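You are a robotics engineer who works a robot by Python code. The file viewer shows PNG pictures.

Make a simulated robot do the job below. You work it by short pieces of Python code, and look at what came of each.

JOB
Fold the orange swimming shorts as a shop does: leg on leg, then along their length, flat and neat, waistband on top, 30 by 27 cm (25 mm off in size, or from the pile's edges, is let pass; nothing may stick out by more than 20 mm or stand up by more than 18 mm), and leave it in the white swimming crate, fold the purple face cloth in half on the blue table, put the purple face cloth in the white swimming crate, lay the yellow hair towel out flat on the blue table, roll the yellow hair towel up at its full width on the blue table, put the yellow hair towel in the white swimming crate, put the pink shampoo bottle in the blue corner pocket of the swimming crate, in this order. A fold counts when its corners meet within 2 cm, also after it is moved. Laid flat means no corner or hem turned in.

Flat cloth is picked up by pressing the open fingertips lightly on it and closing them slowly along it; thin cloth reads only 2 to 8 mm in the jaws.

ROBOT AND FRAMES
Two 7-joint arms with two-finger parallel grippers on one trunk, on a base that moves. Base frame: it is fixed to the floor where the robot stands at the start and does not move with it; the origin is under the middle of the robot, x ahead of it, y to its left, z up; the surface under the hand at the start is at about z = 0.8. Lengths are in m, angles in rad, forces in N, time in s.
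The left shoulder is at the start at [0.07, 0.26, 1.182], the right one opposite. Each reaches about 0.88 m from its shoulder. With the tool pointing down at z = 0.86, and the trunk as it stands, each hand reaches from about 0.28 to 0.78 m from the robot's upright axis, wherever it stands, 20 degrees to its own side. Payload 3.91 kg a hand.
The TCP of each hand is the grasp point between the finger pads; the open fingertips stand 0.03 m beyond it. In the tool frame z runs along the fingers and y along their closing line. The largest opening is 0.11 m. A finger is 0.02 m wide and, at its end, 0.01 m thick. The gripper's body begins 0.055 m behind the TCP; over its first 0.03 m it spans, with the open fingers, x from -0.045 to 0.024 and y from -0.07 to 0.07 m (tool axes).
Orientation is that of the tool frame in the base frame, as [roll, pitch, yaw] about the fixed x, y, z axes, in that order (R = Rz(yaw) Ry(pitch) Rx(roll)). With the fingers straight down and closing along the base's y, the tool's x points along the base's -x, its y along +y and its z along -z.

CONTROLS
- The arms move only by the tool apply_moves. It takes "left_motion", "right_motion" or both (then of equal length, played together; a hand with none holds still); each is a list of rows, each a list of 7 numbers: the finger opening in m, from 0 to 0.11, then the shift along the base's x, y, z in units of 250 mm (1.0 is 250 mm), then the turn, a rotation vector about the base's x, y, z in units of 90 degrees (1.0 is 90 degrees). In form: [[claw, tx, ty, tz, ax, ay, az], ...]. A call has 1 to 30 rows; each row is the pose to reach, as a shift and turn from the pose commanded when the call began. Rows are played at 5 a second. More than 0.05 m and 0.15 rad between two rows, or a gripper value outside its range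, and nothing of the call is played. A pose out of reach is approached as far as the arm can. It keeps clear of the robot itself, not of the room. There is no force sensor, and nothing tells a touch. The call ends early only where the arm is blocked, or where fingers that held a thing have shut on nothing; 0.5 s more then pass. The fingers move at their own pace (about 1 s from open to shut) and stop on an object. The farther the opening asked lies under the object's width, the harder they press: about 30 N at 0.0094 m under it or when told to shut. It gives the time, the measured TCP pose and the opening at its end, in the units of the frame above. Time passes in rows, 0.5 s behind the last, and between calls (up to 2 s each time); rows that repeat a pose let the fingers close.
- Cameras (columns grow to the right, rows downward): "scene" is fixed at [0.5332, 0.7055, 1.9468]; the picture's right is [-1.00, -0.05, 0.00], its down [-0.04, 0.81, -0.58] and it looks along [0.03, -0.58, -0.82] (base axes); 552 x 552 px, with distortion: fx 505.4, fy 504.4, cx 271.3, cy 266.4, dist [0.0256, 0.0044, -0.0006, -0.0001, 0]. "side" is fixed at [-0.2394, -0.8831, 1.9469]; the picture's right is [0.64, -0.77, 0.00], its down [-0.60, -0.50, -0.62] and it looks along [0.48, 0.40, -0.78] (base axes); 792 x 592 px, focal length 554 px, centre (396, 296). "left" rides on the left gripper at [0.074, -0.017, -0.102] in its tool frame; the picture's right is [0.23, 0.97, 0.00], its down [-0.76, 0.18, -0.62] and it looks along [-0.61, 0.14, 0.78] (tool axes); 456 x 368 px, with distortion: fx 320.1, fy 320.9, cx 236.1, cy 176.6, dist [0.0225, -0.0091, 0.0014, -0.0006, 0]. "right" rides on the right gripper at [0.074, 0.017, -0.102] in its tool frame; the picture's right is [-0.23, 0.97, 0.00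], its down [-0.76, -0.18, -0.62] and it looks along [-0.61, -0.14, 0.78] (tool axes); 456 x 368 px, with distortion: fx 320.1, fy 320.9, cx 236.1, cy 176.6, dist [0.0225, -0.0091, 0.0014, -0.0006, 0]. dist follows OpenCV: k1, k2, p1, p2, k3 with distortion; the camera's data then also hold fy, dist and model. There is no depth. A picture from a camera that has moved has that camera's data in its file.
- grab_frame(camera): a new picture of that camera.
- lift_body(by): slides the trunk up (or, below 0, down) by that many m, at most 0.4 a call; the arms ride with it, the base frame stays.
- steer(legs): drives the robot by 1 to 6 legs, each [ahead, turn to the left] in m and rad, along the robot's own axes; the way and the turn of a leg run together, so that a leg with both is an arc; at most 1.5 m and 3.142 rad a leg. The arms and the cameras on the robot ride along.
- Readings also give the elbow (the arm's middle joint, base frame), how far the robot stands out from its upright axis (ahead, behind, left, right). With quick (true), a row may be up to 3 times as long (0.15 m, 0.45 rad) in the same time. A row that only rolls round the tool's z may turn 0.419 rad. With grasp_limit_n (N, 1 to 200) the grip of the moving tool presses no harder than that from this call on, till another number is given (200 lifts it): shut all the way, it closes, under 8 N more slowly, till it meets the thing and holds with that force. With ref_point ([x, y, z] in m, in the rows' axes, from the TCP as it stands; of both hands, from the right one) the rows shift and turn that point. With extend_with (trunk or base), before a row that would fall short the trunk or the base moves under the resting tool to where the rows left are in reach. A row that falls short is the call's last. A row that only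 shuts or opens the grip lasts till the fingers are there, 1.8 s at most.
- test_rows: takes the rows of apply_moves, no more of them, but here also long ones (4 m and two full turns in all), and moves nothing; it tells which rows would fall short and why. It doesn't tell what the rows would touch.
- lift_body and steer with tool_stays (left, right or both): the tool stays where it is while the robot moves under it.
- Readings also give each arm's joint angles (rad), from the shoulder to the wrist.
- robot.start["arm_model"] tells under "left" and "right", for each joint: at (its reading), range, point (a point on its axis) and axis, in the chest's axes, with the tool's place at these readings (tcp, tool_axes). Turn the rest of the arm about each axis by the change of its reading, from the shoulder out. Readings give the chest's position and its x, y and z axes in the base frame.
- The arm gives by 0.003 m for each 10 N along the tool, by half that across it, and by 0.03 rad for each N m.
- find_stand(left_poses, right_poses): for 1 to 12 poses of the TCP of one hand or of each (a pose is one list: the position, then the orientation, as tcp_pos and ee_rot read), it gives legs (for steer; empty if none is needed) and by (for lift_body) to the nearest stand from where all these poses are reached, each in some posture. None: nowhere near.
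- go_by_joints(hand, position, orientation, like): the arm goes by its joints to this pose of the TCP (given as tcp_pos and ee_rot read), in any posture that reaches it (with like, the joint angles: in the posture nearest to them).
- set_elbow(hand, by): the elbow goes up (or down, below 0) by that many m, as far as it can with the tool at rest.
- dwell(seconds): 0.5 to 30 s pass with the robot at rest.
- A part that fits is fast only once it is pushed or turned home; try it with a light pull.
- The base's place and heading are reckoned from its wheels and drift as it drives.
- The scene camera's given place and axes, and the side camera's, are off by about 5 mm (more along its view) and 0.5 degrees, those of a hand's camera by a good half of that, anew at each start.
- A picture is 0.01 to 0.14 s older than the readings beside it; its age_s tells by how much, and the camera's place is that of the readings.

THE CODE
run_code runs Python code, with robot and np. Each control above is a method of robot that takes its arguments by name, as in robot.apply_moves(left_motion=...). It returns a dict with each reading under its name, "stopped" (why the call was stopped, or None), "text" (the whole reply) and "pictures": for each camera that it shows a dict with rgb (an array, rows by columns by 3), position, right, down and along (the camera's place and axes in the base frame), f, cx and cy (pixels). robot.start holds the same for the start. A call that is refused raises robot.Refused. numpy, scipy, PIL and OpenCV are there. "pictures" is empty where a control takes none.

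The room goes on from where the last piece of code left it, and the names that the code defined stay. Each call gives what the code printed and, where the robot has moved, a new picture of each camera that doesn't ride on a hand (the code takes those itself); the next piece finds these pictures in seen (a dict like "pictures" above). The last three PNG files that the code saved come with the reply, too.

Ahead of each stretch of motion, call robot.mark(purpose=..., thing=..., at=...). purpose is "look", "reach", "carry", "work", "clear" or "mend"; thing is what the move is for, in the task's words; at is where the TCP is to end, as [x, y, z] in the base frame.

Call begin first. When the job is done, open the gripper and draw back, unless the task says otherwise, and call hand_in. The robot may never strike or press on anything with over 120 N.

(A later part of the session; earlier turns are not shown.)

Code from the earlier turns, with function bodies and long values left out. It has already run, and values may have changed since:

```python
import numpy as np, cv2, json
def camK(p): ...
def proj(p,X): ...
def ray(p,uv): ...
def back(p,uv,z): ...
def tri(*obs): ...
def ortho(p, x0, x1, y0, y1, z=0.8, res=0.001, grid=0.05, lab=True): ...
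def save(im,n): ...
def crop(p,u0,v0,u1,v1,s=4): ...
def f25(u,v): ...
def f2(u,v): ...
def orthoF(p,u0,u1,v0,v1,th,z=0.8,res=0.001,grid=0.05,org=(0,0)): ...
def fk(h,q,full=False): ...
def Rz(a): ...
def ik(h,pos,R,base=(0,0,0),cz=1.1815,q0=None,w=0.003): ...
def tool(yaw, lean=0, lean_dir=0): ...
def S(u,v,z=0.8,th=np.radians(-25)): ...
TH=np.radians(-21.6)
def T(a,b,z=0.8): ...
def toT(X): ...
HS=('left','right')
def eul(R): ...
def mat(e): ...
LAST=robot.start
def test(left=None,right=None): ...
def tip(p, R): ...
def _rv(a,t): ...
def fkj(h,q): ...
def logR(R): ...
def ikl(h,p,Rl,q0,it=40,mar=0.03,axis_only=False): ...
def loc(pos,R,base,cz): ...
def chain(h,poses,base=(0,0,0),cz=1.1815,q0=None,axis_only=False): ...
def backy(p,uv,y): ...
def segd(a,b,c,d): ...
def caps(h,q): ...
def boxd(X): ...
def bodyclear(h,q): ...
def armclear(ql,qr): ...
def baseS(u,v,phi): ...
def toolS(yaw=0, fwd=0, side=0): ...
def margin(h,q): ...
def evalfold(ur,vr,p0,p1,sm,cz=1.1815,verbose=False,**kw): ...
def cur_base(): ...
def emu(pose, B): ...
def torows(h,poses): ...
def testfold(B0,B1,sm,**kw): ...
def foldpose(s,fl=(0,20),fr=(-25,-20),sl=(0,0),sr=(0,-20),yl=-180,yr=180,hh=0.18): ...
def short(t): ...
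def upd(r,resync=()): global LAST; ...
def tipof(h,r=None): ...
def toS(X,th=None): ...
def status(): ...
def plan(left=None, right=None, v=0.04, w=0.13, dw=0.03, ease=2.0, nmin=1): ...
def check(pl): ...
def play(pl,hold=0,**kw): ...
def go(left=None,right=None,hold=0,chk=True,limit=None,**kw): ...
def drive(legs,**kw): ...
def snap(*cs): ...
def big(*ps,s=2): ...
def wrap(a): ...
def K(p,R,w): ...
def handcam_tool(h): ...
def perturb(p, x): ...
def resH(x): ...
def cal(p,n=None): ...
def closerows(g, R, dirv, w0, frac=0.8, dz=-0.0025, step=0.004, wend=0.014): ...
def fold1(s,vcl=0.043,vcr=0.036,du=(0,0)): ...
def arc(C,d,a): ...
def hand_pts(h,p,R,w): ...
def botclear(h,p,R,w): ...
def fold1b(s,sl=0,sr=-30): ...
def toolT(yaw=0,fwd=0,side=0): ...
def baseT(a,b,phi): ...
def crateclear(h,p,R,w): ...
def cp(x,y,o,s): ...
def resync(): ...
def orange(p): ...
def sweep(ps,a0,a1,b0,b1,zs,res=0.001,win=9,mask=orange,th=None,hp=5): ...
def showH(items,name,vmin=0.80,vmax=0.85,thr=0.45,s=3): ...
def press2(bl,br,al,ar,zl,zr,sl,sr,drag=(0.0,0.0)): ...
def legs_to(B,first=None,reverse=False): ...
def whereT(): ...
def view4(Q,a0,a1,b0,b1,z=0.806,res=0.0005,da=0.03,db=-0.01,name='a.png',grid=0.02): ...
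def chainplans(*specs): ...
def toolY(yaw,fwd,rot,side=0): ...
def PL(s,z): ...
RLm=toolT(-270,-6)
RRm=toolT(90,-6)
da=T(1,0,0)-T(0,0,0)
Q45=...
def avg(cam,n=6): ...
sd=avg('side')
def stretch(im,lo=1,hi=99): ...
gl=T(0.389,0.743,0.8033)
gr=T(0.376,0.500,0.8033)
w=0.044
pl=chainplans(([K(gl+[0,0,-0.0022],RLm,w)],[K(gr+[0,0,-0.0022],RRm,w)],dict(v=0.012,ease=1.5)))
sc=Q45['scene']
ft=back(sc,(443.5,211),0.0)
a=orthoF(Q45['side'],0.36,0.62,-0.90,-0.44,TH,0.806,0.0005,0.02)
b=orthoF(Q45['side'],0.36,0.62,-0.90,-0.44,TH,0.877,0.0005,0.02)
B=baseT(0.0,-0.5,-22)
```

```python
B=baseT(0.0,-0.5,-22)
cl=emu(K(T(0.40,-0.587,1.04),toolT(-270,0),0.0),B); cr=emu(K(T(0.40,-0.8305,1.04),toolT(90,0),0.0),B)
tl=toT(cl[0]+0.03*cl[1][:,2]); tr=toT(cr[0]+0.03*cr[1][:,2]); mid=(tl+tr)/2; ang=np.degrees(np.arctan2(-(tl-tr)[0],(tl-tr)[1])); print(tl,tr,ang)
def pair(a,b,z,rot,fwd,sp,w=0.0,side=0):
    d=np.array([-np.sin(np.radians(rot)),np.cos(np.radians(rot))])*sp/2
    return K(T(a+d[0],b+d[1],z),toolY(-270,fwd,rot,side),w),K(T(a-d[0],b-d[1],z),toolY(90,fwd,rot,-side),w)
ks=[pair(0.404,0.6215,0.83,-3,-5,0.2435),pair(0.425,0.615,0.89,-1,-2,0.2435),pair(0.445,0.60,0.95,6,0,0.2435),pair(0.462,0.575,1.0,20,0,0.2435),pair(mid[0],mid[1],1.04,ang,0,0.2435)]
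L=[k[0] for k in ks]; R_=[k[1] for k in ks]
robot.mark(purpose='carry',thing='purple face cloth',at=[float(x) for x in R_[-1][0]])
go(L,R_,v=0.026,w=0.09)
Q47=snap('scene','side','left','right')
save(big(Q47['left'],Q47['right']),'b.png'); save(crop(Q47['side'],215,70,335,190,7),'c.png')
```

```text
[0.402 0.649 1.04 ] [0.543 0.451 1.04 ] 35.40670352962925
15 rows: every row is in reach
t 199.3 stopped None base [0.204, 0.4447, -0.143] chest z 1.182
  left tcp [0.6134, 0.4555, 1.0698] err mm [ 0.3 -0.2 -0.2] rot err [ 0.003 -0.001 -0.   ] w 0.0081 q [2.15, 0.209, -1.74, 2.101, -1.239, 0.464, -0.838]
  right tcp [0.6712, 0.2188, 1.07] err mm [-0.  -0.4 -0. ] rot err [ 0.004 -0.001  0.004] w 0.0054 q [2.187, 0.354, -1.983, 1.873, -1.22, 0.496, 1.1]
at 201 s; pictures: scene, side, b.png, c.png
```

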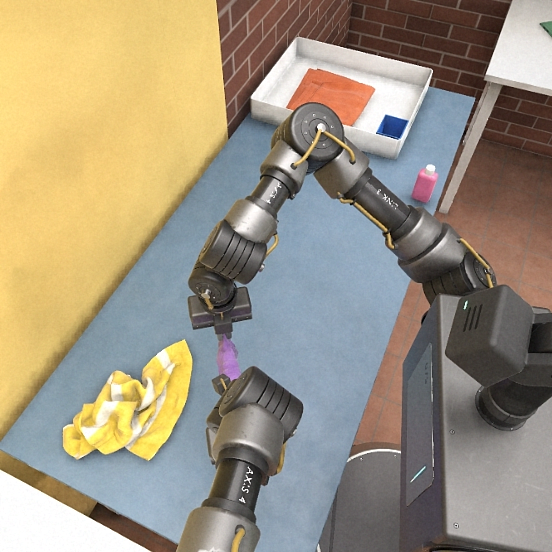

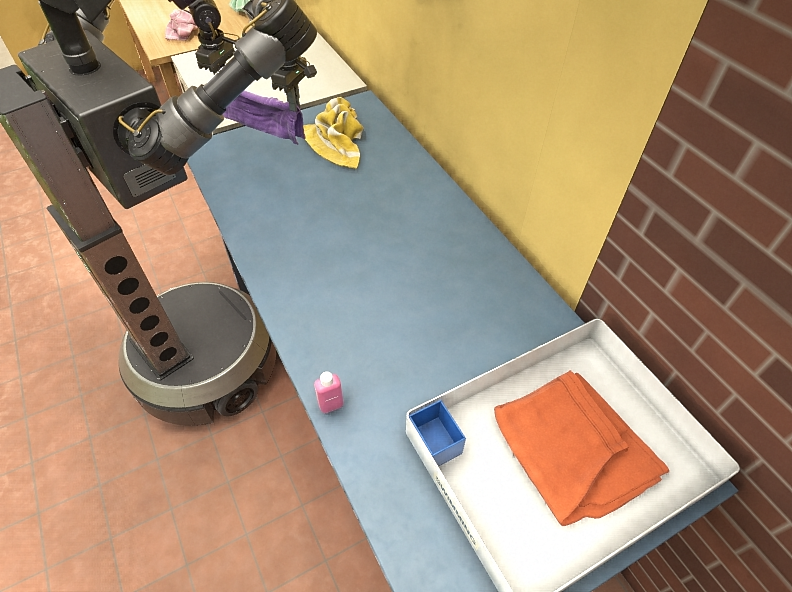

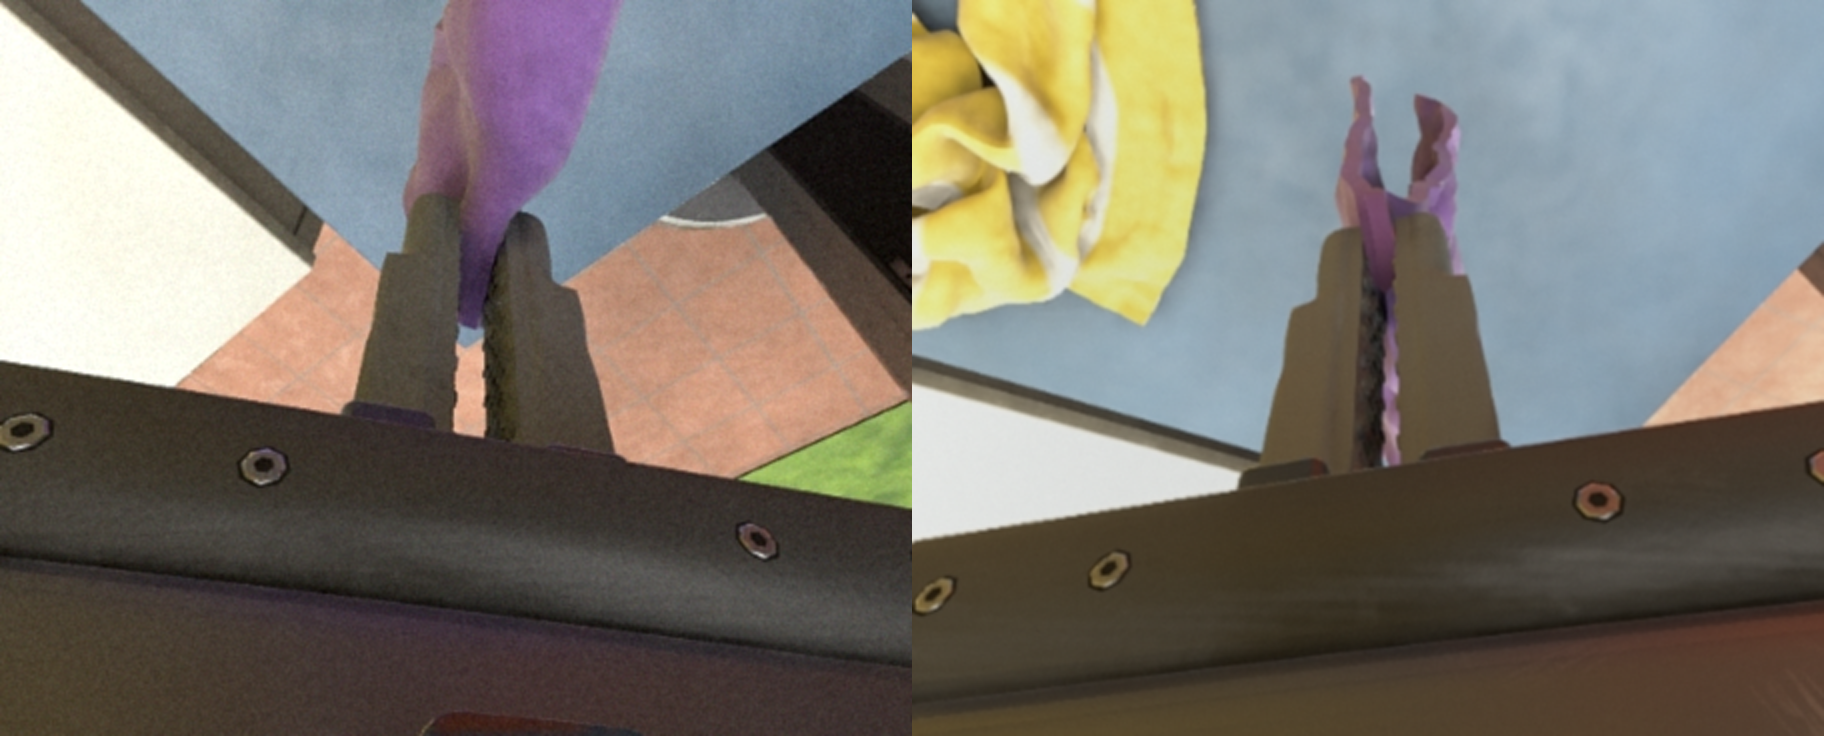

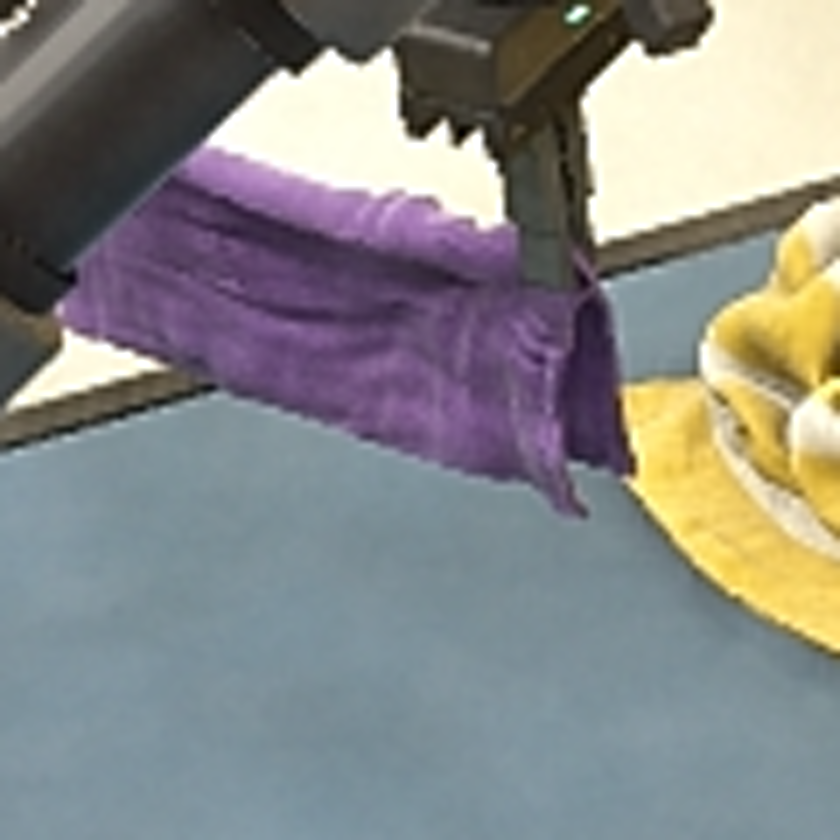

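```python
Bo=baseT(0.02,-0.505,-22.5)
lg=legs_to(Bo); print(np.round(lg,3))
pt=T(0.42,-0.83,1.07)
robot.mark(purpose='carry',thing='purple face cloth',at=[float(x) for x in pt])
r=drive(lg); whereT()
Q48=snap('scene','side','left','right')
save(big(Q48['left'],Q48['right']),'b.png')
for h in HS: print(h,toT(tipof(h)).round(4))
```

```text
[[ 0.    -1.811]
 [ 0.994  0.   ]
 [ 0.     1.184]]

t 213.7 stopped None base [-0.1564, -0.4735, -0.767] chest z 1.182
  left tcp [0.187, -0.7022, 1.0694] err mm [0. 0. 0.] rot err [0. 0. 0.] w 0.0073 q [2.147, 0.215, -1.737, 2.105, -1.236, 0.459, -0.836]
  right tcp [0.0962, -0.9285, 1.0702] err mm [0. 0. 0.] rot err [0. 0. 0.] w 0.0053 q [2.187, 0.356, -1.981, 1.873, -1.223, 0.496, 1.098]
base in table frame [ 0.029 -0.498] -22.3
left [ 0.432 -0.584  1.039]
right [ 0.431 -0.828  1.04 ]
at 214 s; pictures: scene, side, b.png
```

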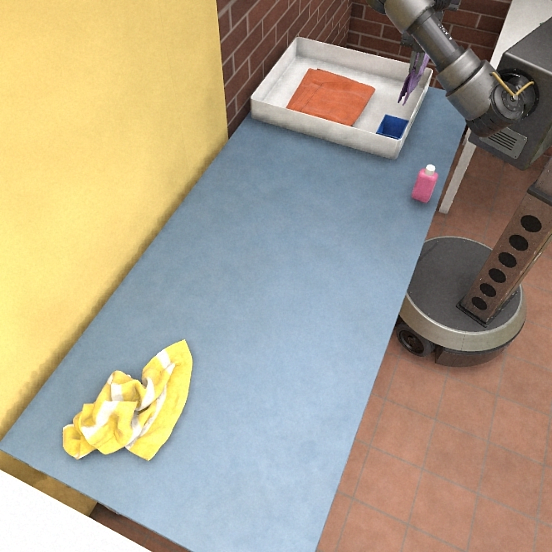

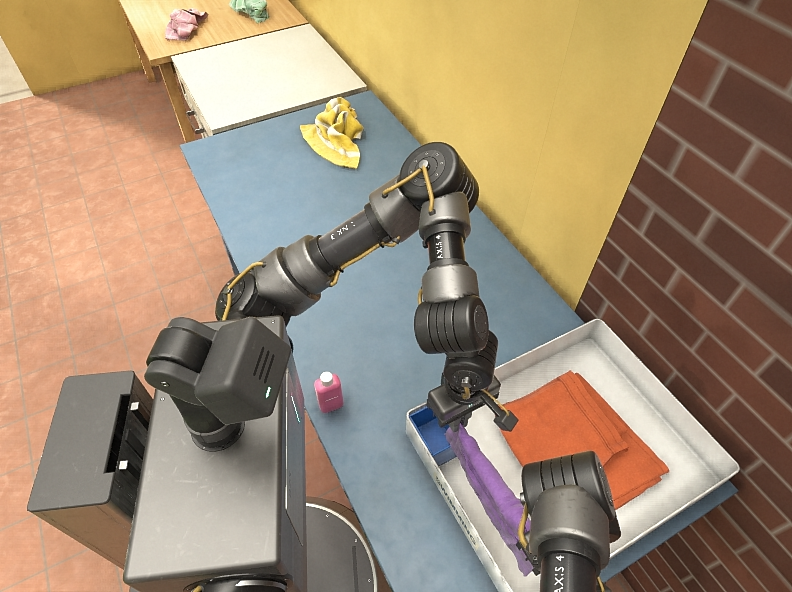

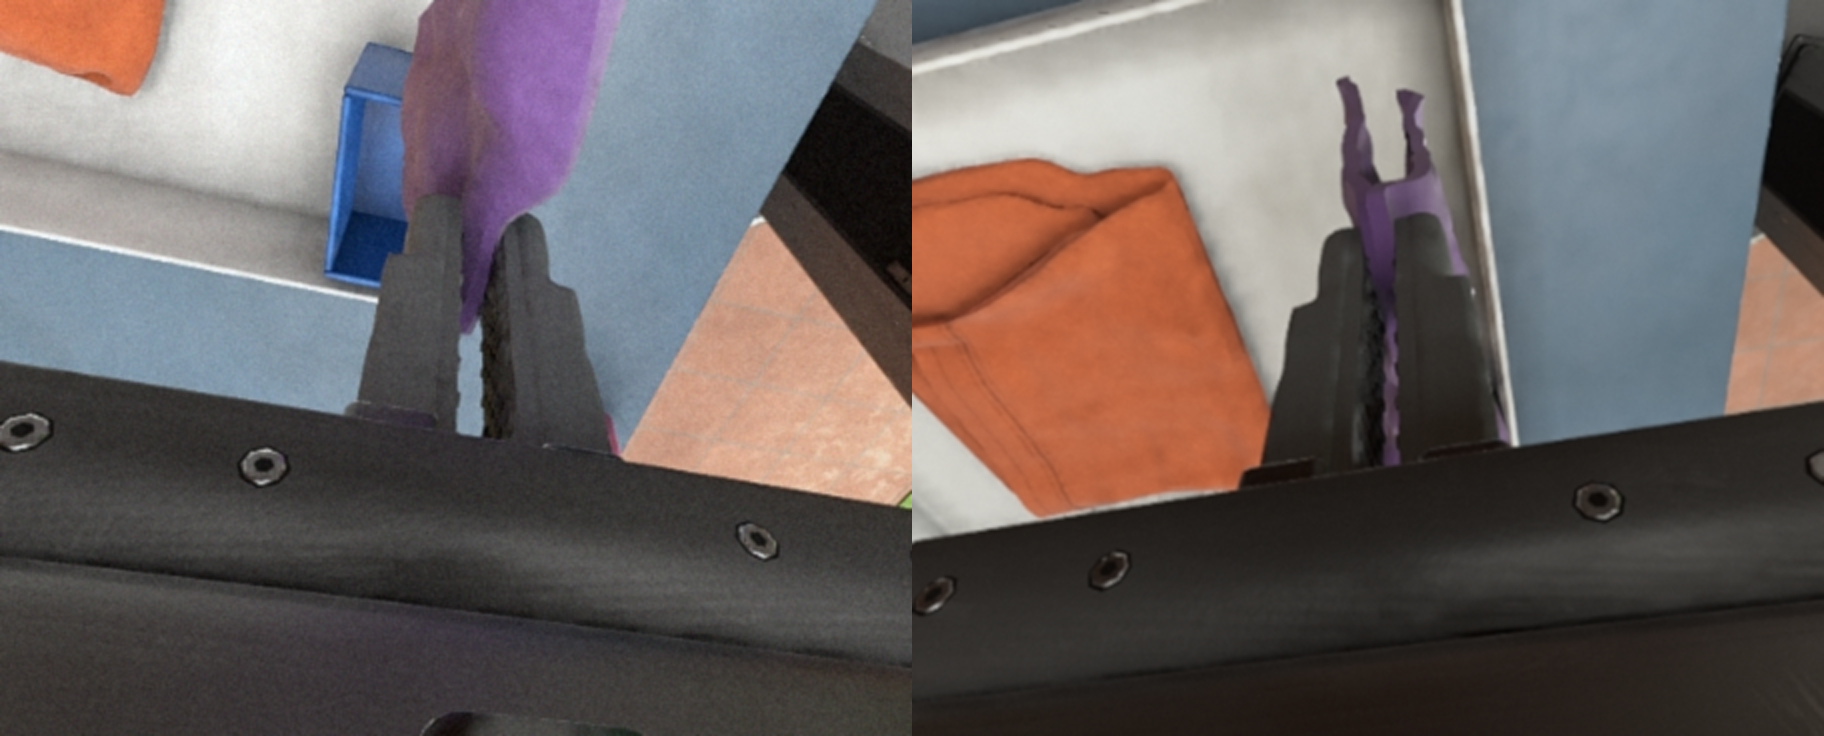

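```python
l,r=cal(Q48['left']),cal(Q48['right'])
def bt(p,u,v,z,off=0): return toT(back(p,f2(u-off,v),z))[:2].round(4)
print('pocket top far-right',bt(l,345,88,0.875),'far-left',bt(l,324,277,0.875),'pocket foot',bt(l,368,42,0.8045))
print('shorts near-left corner',bt(l,135,96,0.812))
print('left rim',bt(l,5,229,0.877),bt(l,370,299,0.877))
print('right rim',bt(r,915,70,0.877,912),bt(r,1190,2,0.877,912))
print('near rim',bt(r,1457,5,0.877,912),bt(r,1490,270,0.877,912),bt(r,1514,440,0.877,912))
print('shorts near-right corner',bt(r,1170,170,0.815,912),'edge',bt(r,1268,400,0.812,912))
save(np.hstack([crop(Q48['scene'],380,20,450,140,8),crop(Q48['side'],425,405,565,592,5)[:960] if False else cv2.resize(crop(Q48['side'],425,405,565,592,5),(719,960))]),'c.png')
```

```text
pocket top far-right [ 0.485 -0.56 ] far-left [ 0.487 -0.459] pocket foot [ 0.484 -0.564]
shorts near-left corner [ 0.604 -0.51 ]
left rim [ 0.646 -0.453] [ 0.46  -0.452]
right rim [ 0.631 -0.873] [ 0.504 -0.871]
near rim [ 0.398 -0.846] [ 0.4   -0.717] [ 0.401 -0.583]
shorts near-right corner [ 0.571 -0.786] edge [ 0.578 -0.598]
at 214 s; pictures: c.png
```

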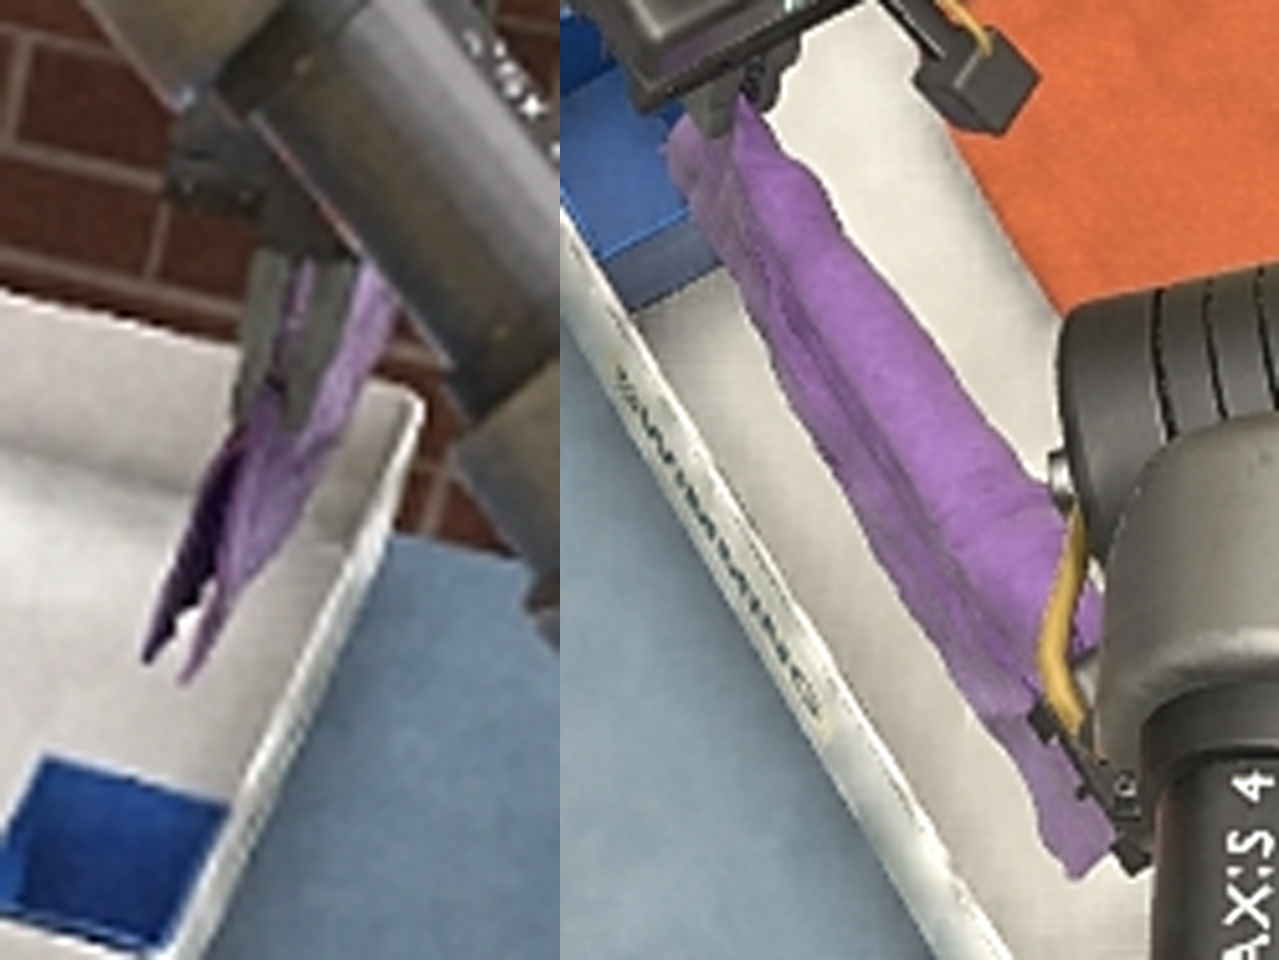

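```python
print('right corners',bt(r,1343,78,0.935,912),bt(r,1410,92,0.935,912))
DR=np.array([0.024,-0.004])  # odometry minus world
def cc(h,pose): return crateclear(h,pose[0]-(T(DR[0],DR[1],0)-T(0,0,0)),pose[1],pose[2])
keys=[(0.437,1.01,0),(0.432,0.975,0),(0.417,0.945,0),(0.419,0.918,0),(0.452,0.878,2),(0.492,0.842,5),(0.528,0.821,8)]
ks=[pair(a,-0.714,z,0,f,0.2435) for a,z,f in keys]
L=[k[0] for k in ks]; R_=[k[1] for k in ks]
pl=plan(L,R_,v=0.017)
print([cc('left',p) for p in pl['left'][-8:]],[cc('right',p) for p in pl['right'][-8:]])
if check(pl):
    robot.mark(purpose='carry',thing='purple face cloth',at=[float(x) for x in R_[-1][0]])
    play(pl)
    Q49=snap('scene','side','left','right')
    view4(Q49,0.36,0.60,-0.90,-0.50,z=0.81,da=0.024,db=-0.004)
    save(big(Q49['left'],Q49['right']),'b.png')
```

```text
right corners [ 0.444 -0.844] [ 0.422 -0.834]
[0.02, 0.02, 0.02, 0.018, 0.018, 0.022, 0.03, 0.033] [0.02, 0.02, 0.019, 0.018, 0.018, 0.018, 0.018, 0.018]
19 rows: every row is in reach
t 218.9 stopped None base [-0.1564, -0.4735, -0.767] chest z 1.1818
  left tcp [0.2771, -0.7469, 0.8505] err mm [ 0.3 -0.3 -0.2] rot err [ 0.001 -0.003 -0.   ] w 0.0073 q [1.721, 0.199, -2.091, 1.644, -1.038, 0.244, -1.312]
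  right tcp [0.1871, -0.9728, 0.8509] err mm [-0.   0.2  0.2] rot err [-0.004 -0.004 -0.001] w 0.0053 q [1.709, 0.033, -2.234, 1.154, -1.112, 0.473, 0.754]
at 219 s; pictures: scene, side, a.png, b.png
```

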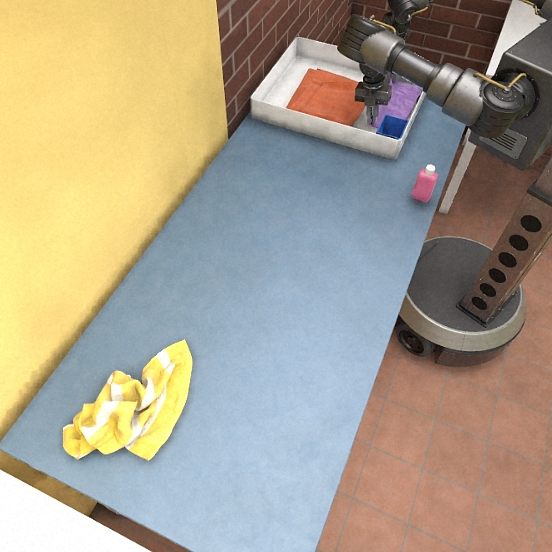

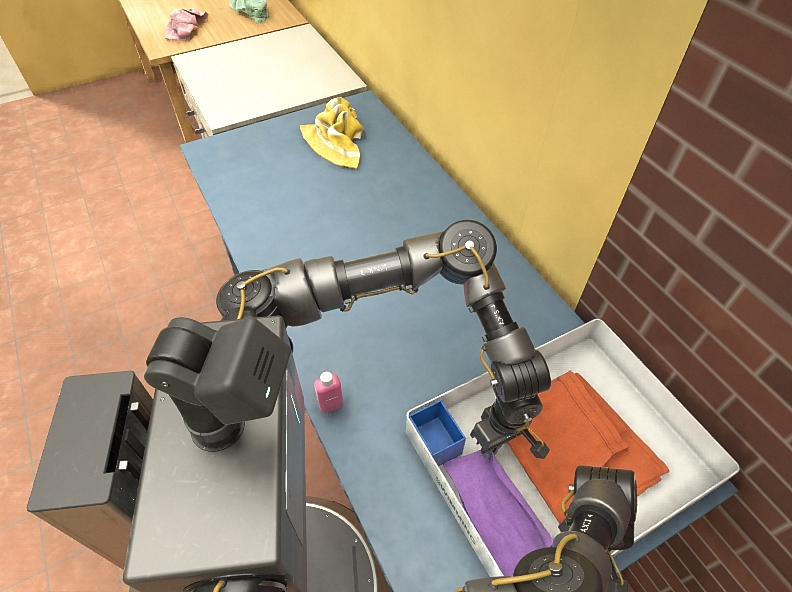

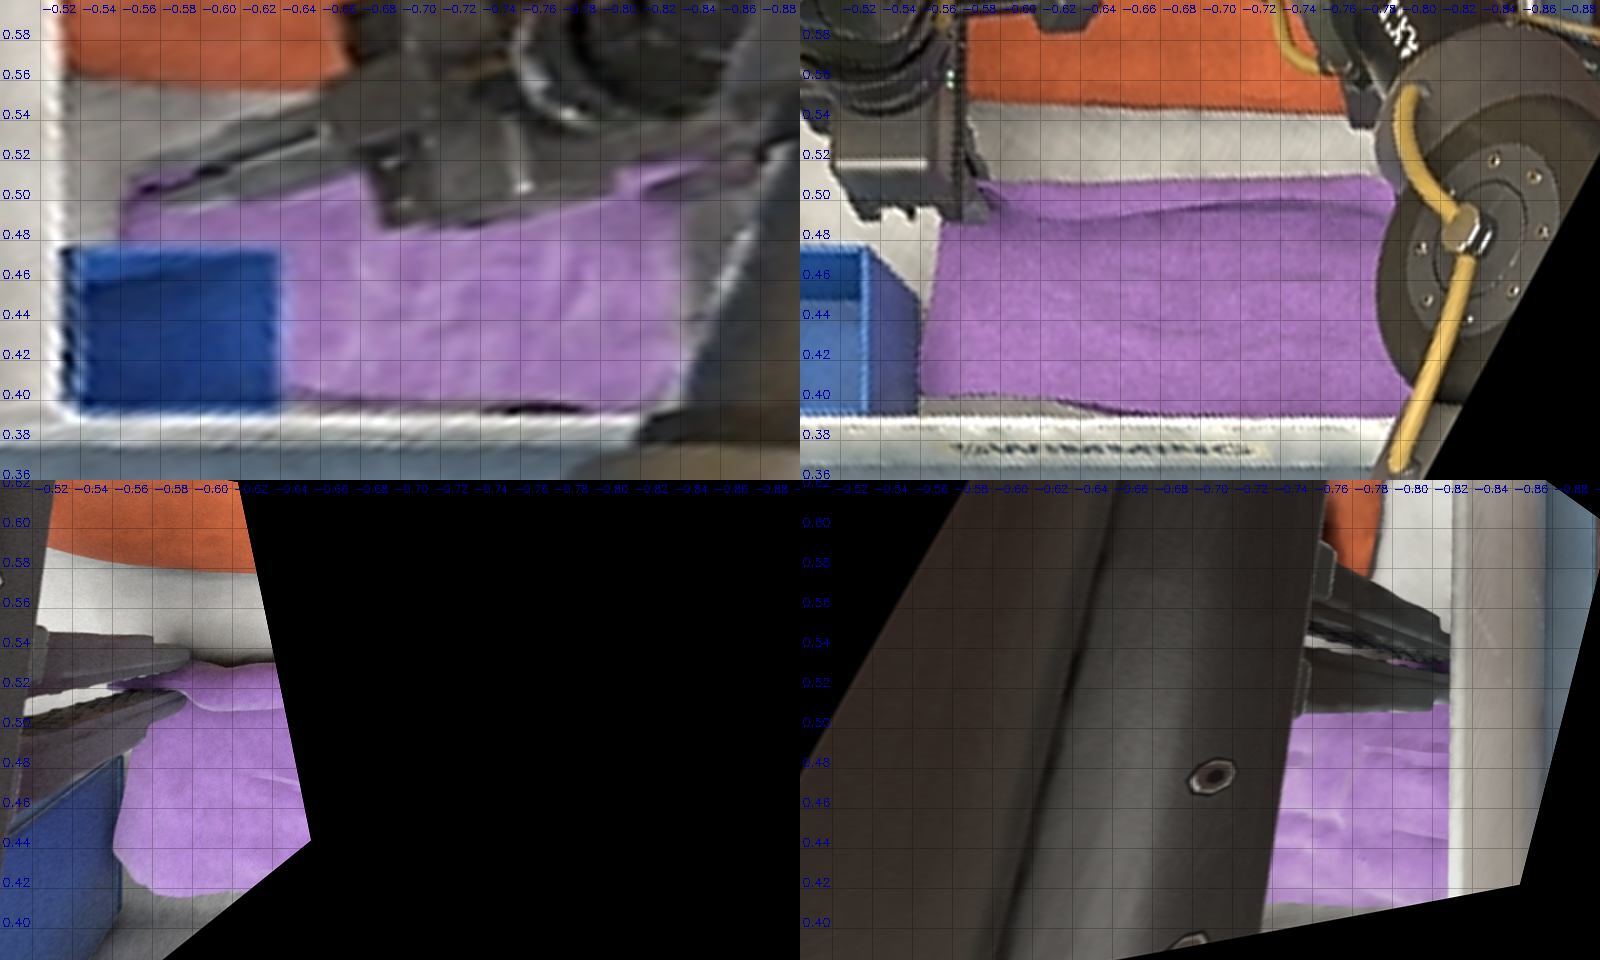

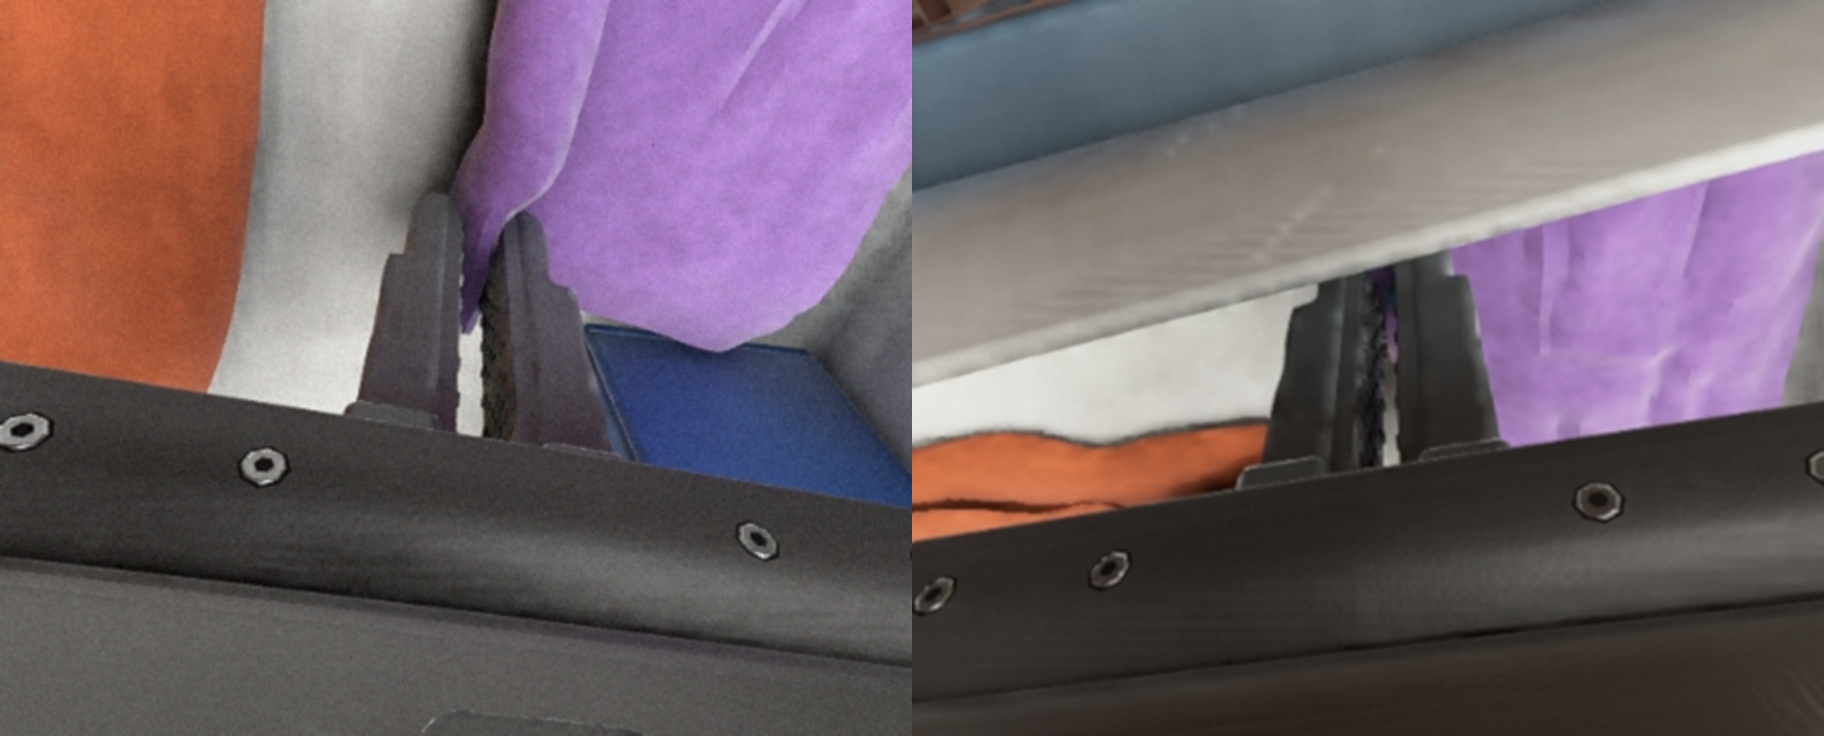

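```python
sd=avg('side',4); lf=avg('left',4)
save(np.hstack([crop(sd,430,440,480,490,16),cv2.resize(crop(lf,300,90,456,246,5),(800,800))]),'a.png')
save(crop(avg('scene',4),385,72,430,122,18),'b.png')
```

```text
at 219 s; pictures: a.png, b.png
```

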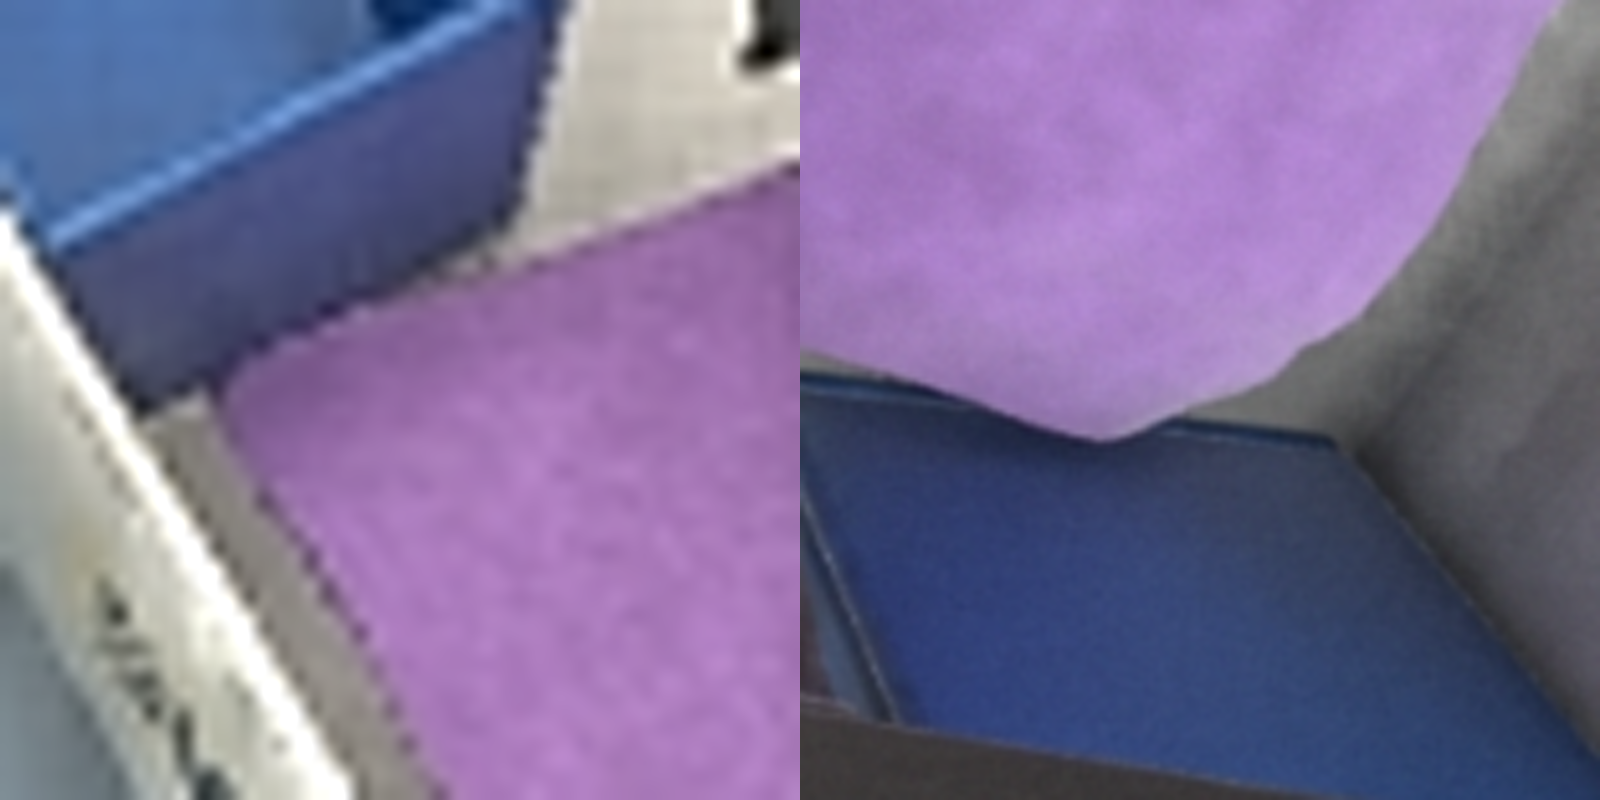

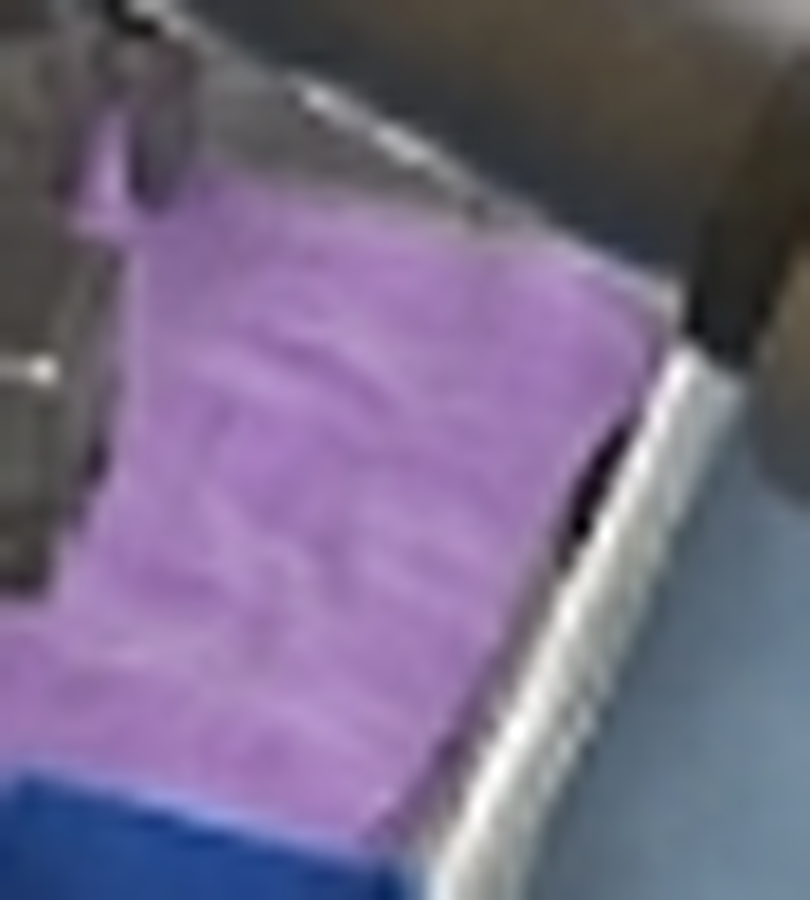

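```python
k0=pair(0.540,-0.720,0.8205,0,6,0.2435)
k1=pair(0.540,-0.720,0.823,0,4,0.2435,0.024); k2=pair(0.556,-0.720,0.832,0,0,0.2435,0.026); k3=pair(0.560,-0.716,0.86,0,0,0.2435,0.03); k4=pair(0.50,-0.705,0.925,0,0,0.2435,0.05)
pl=chainplans(([k0[0]],[k0[1]],dict(v=0.008,ease=1)),([k1[0],k2[0]],[k1[1],k2[1]],dict(v=0.007,dw=0.008,ease=1)),([k3[0],k4[0]],[k3[1],k4[1]],dict(v=0.022,ease=1.5)))
print([cc('right',p) for p in pl['right']])
if check(pl):
    robot.mark(purpose='clear',thing='purple face cloth',at=[float(x) for x in k4[1][0]])
    play(pl)
    Q50=snap('scene','side','left','right')
    view4(Q50,0.36,0.60,-0.90,-0.50,z=0.81,da=0.024,db=-0.004)
    save(big(Q50['left'],Q50['right']),'b.png')
```

```text
[0.017, 0.014, 0.012, 0.012, 0.012, 0.012, 0.012, 0.012, 0.012, 0.012, 0.013, 0.018, 0.02, 0.026, 0.036, 0.045, 0.053, 0.055]
18 rows: every row is in reach
t 223.0 stopped None base [-0.1564, -0.4735, -0.767] chest z 1.1818
  left tcp [0.2498, -0.7263, 0.9551] err mm [-0.4  0.1  0.1] rot err [-0.003 -0.003  0.002] w 0.0489 q [1.934, 0.227, -1.958, 1.948, -1.164, 0.215, -1.054]
  right tcp [0.1604, -0.9529, 0.9552] err mm [-0.1 -0.1  0.2] rot err [-0.002 -0.001 -0.   ] w 0.0493 q [1.909, 0.225, -2.039, 1.58, -1.178, 0.323, 0.953]
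at 223 s; pictures: scene, side, a.png, b.png
```

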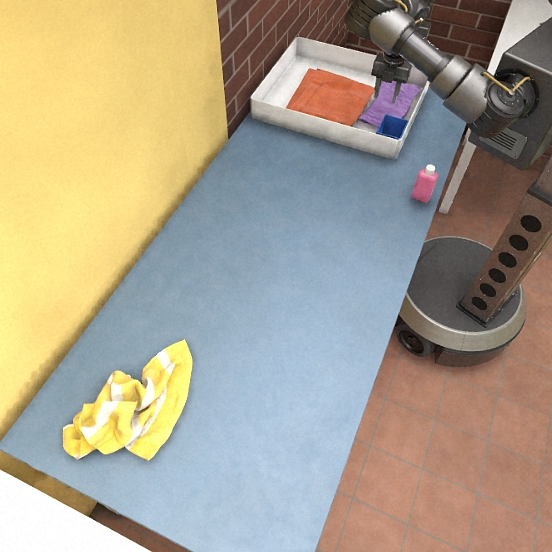

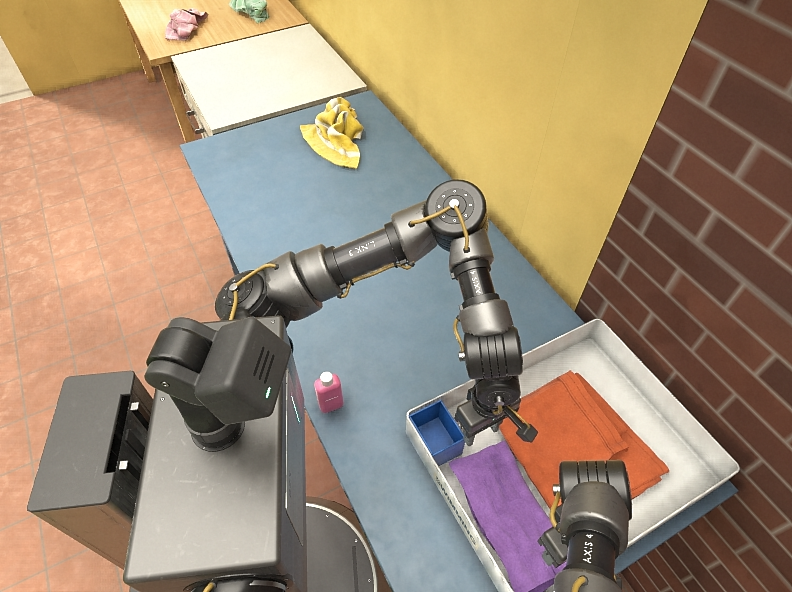

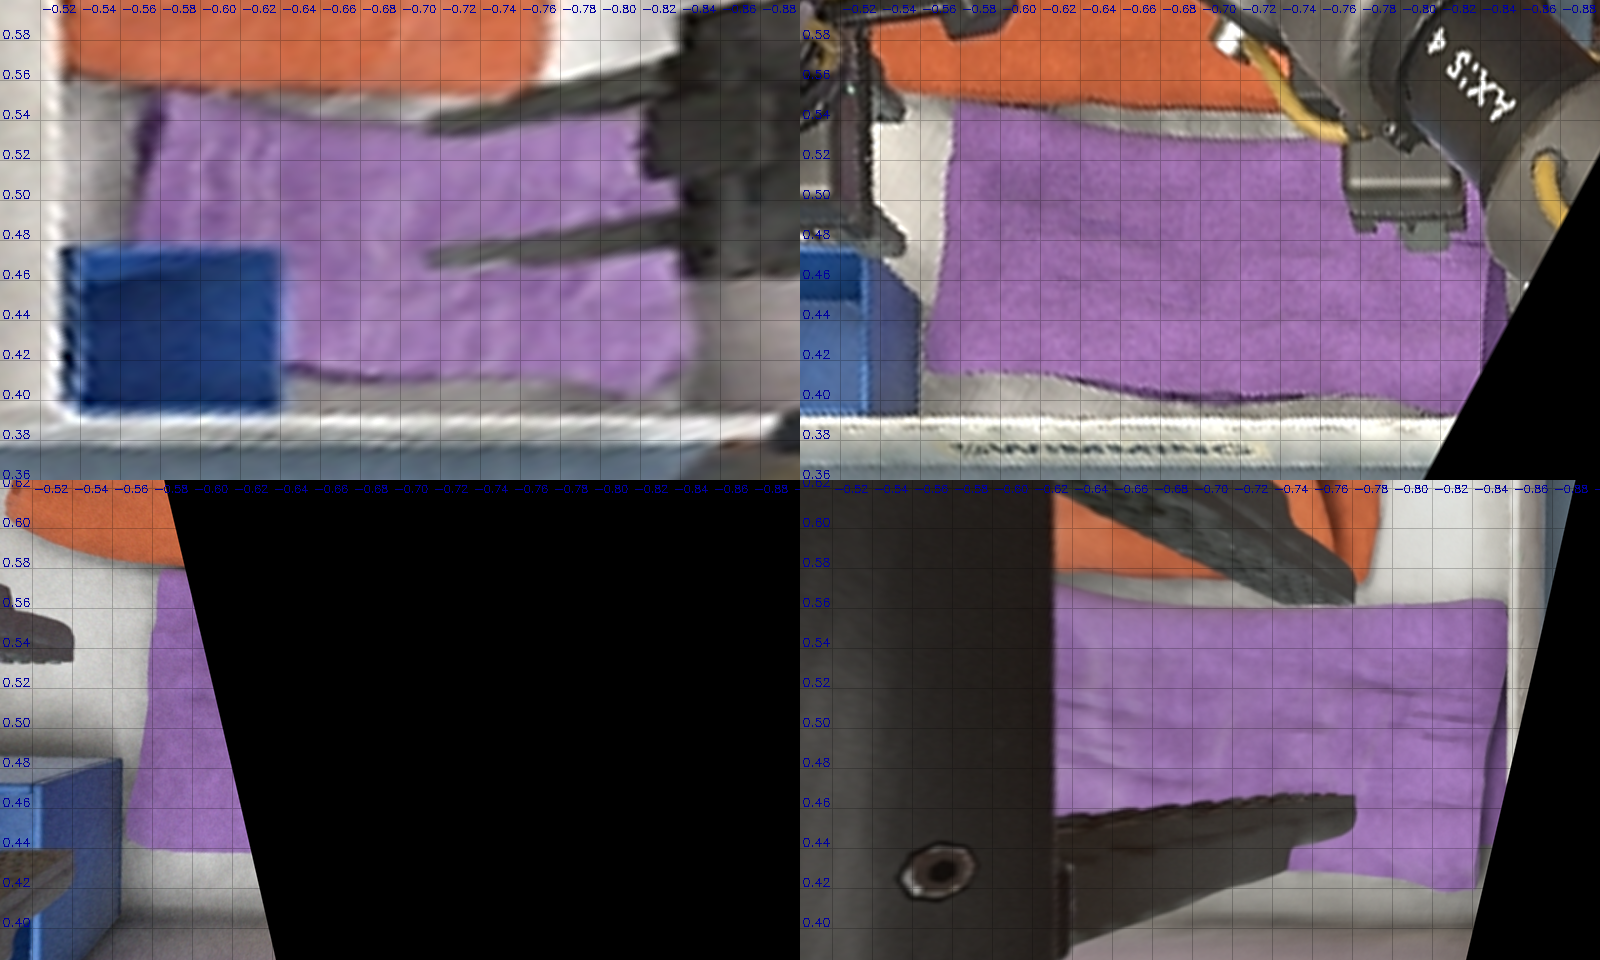

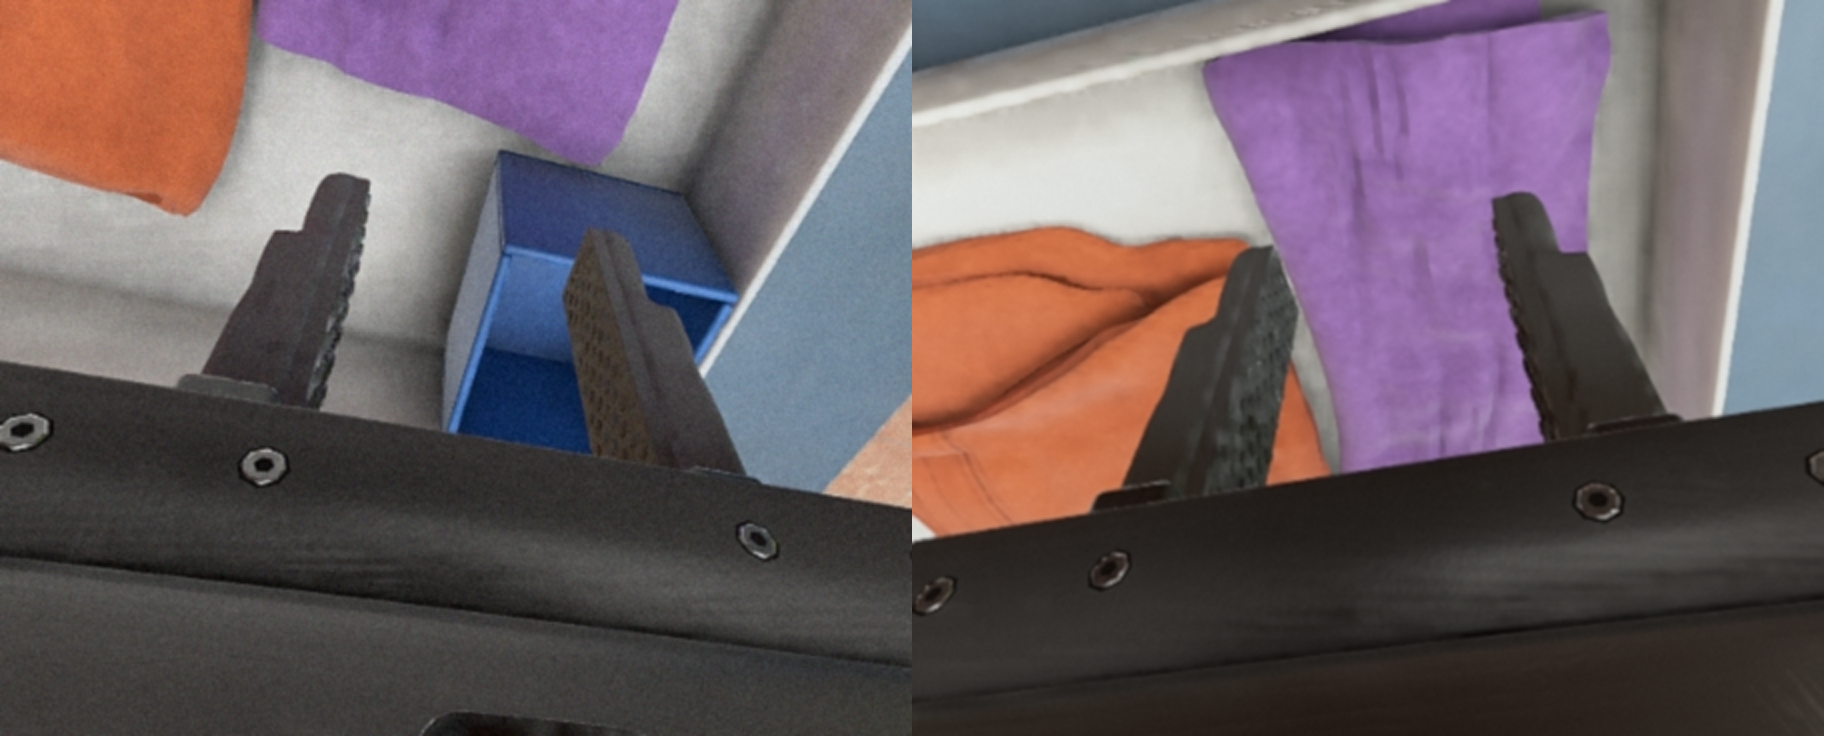

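```python
def shifted(p,d):
    q=dict(p); q['position']=np.array(p['position'])+(T(d[0],d[1],0)-T(0,0,0)); return q
sd47=shifted(Q47['side'],(0.031,-0.012)); r47=cal(Q47['right'])
far,e1=tri((sd47,cp(215,70,7,632,473) if False else (215+632/7,70+473/7)),(r47,f2(1358-912,77)))
near,e2=tri((sd47,(215+583/7,70+517/7)),(r47,f2(1417-912,96)))
Rr=Rz(np.radians(35.4)); print('far',toT(far).round(4),np.round(e1,4),'near',toT(near).round(4),np.round(e2,4),'near-far (cloth axes)',(Rr.T@(toT(near)-toT(far))).round(4))
rt=avg('right',4); lf=avg('left',4); sd=avg('side',4)
save(np.hstack([crop(rt,200,0,380,110,5)[:, :],]),'a.png')
save(np.hstack([crop(sd,485,535,565,592,10),crop(sd,435,430,515,487,10)]),'b.png')
save(crop(lf,200,0,380,110,5),'c.png')
```

```text
far [0.56  0.439 0.945] [0.001 0.001] near [0.536 0.441 0.93 ] [0.001 0.001] near-far (cloth axes) [-0.018  0.015 -0.015]
at 223 s; pictures: a.png, b.png, c.png
```

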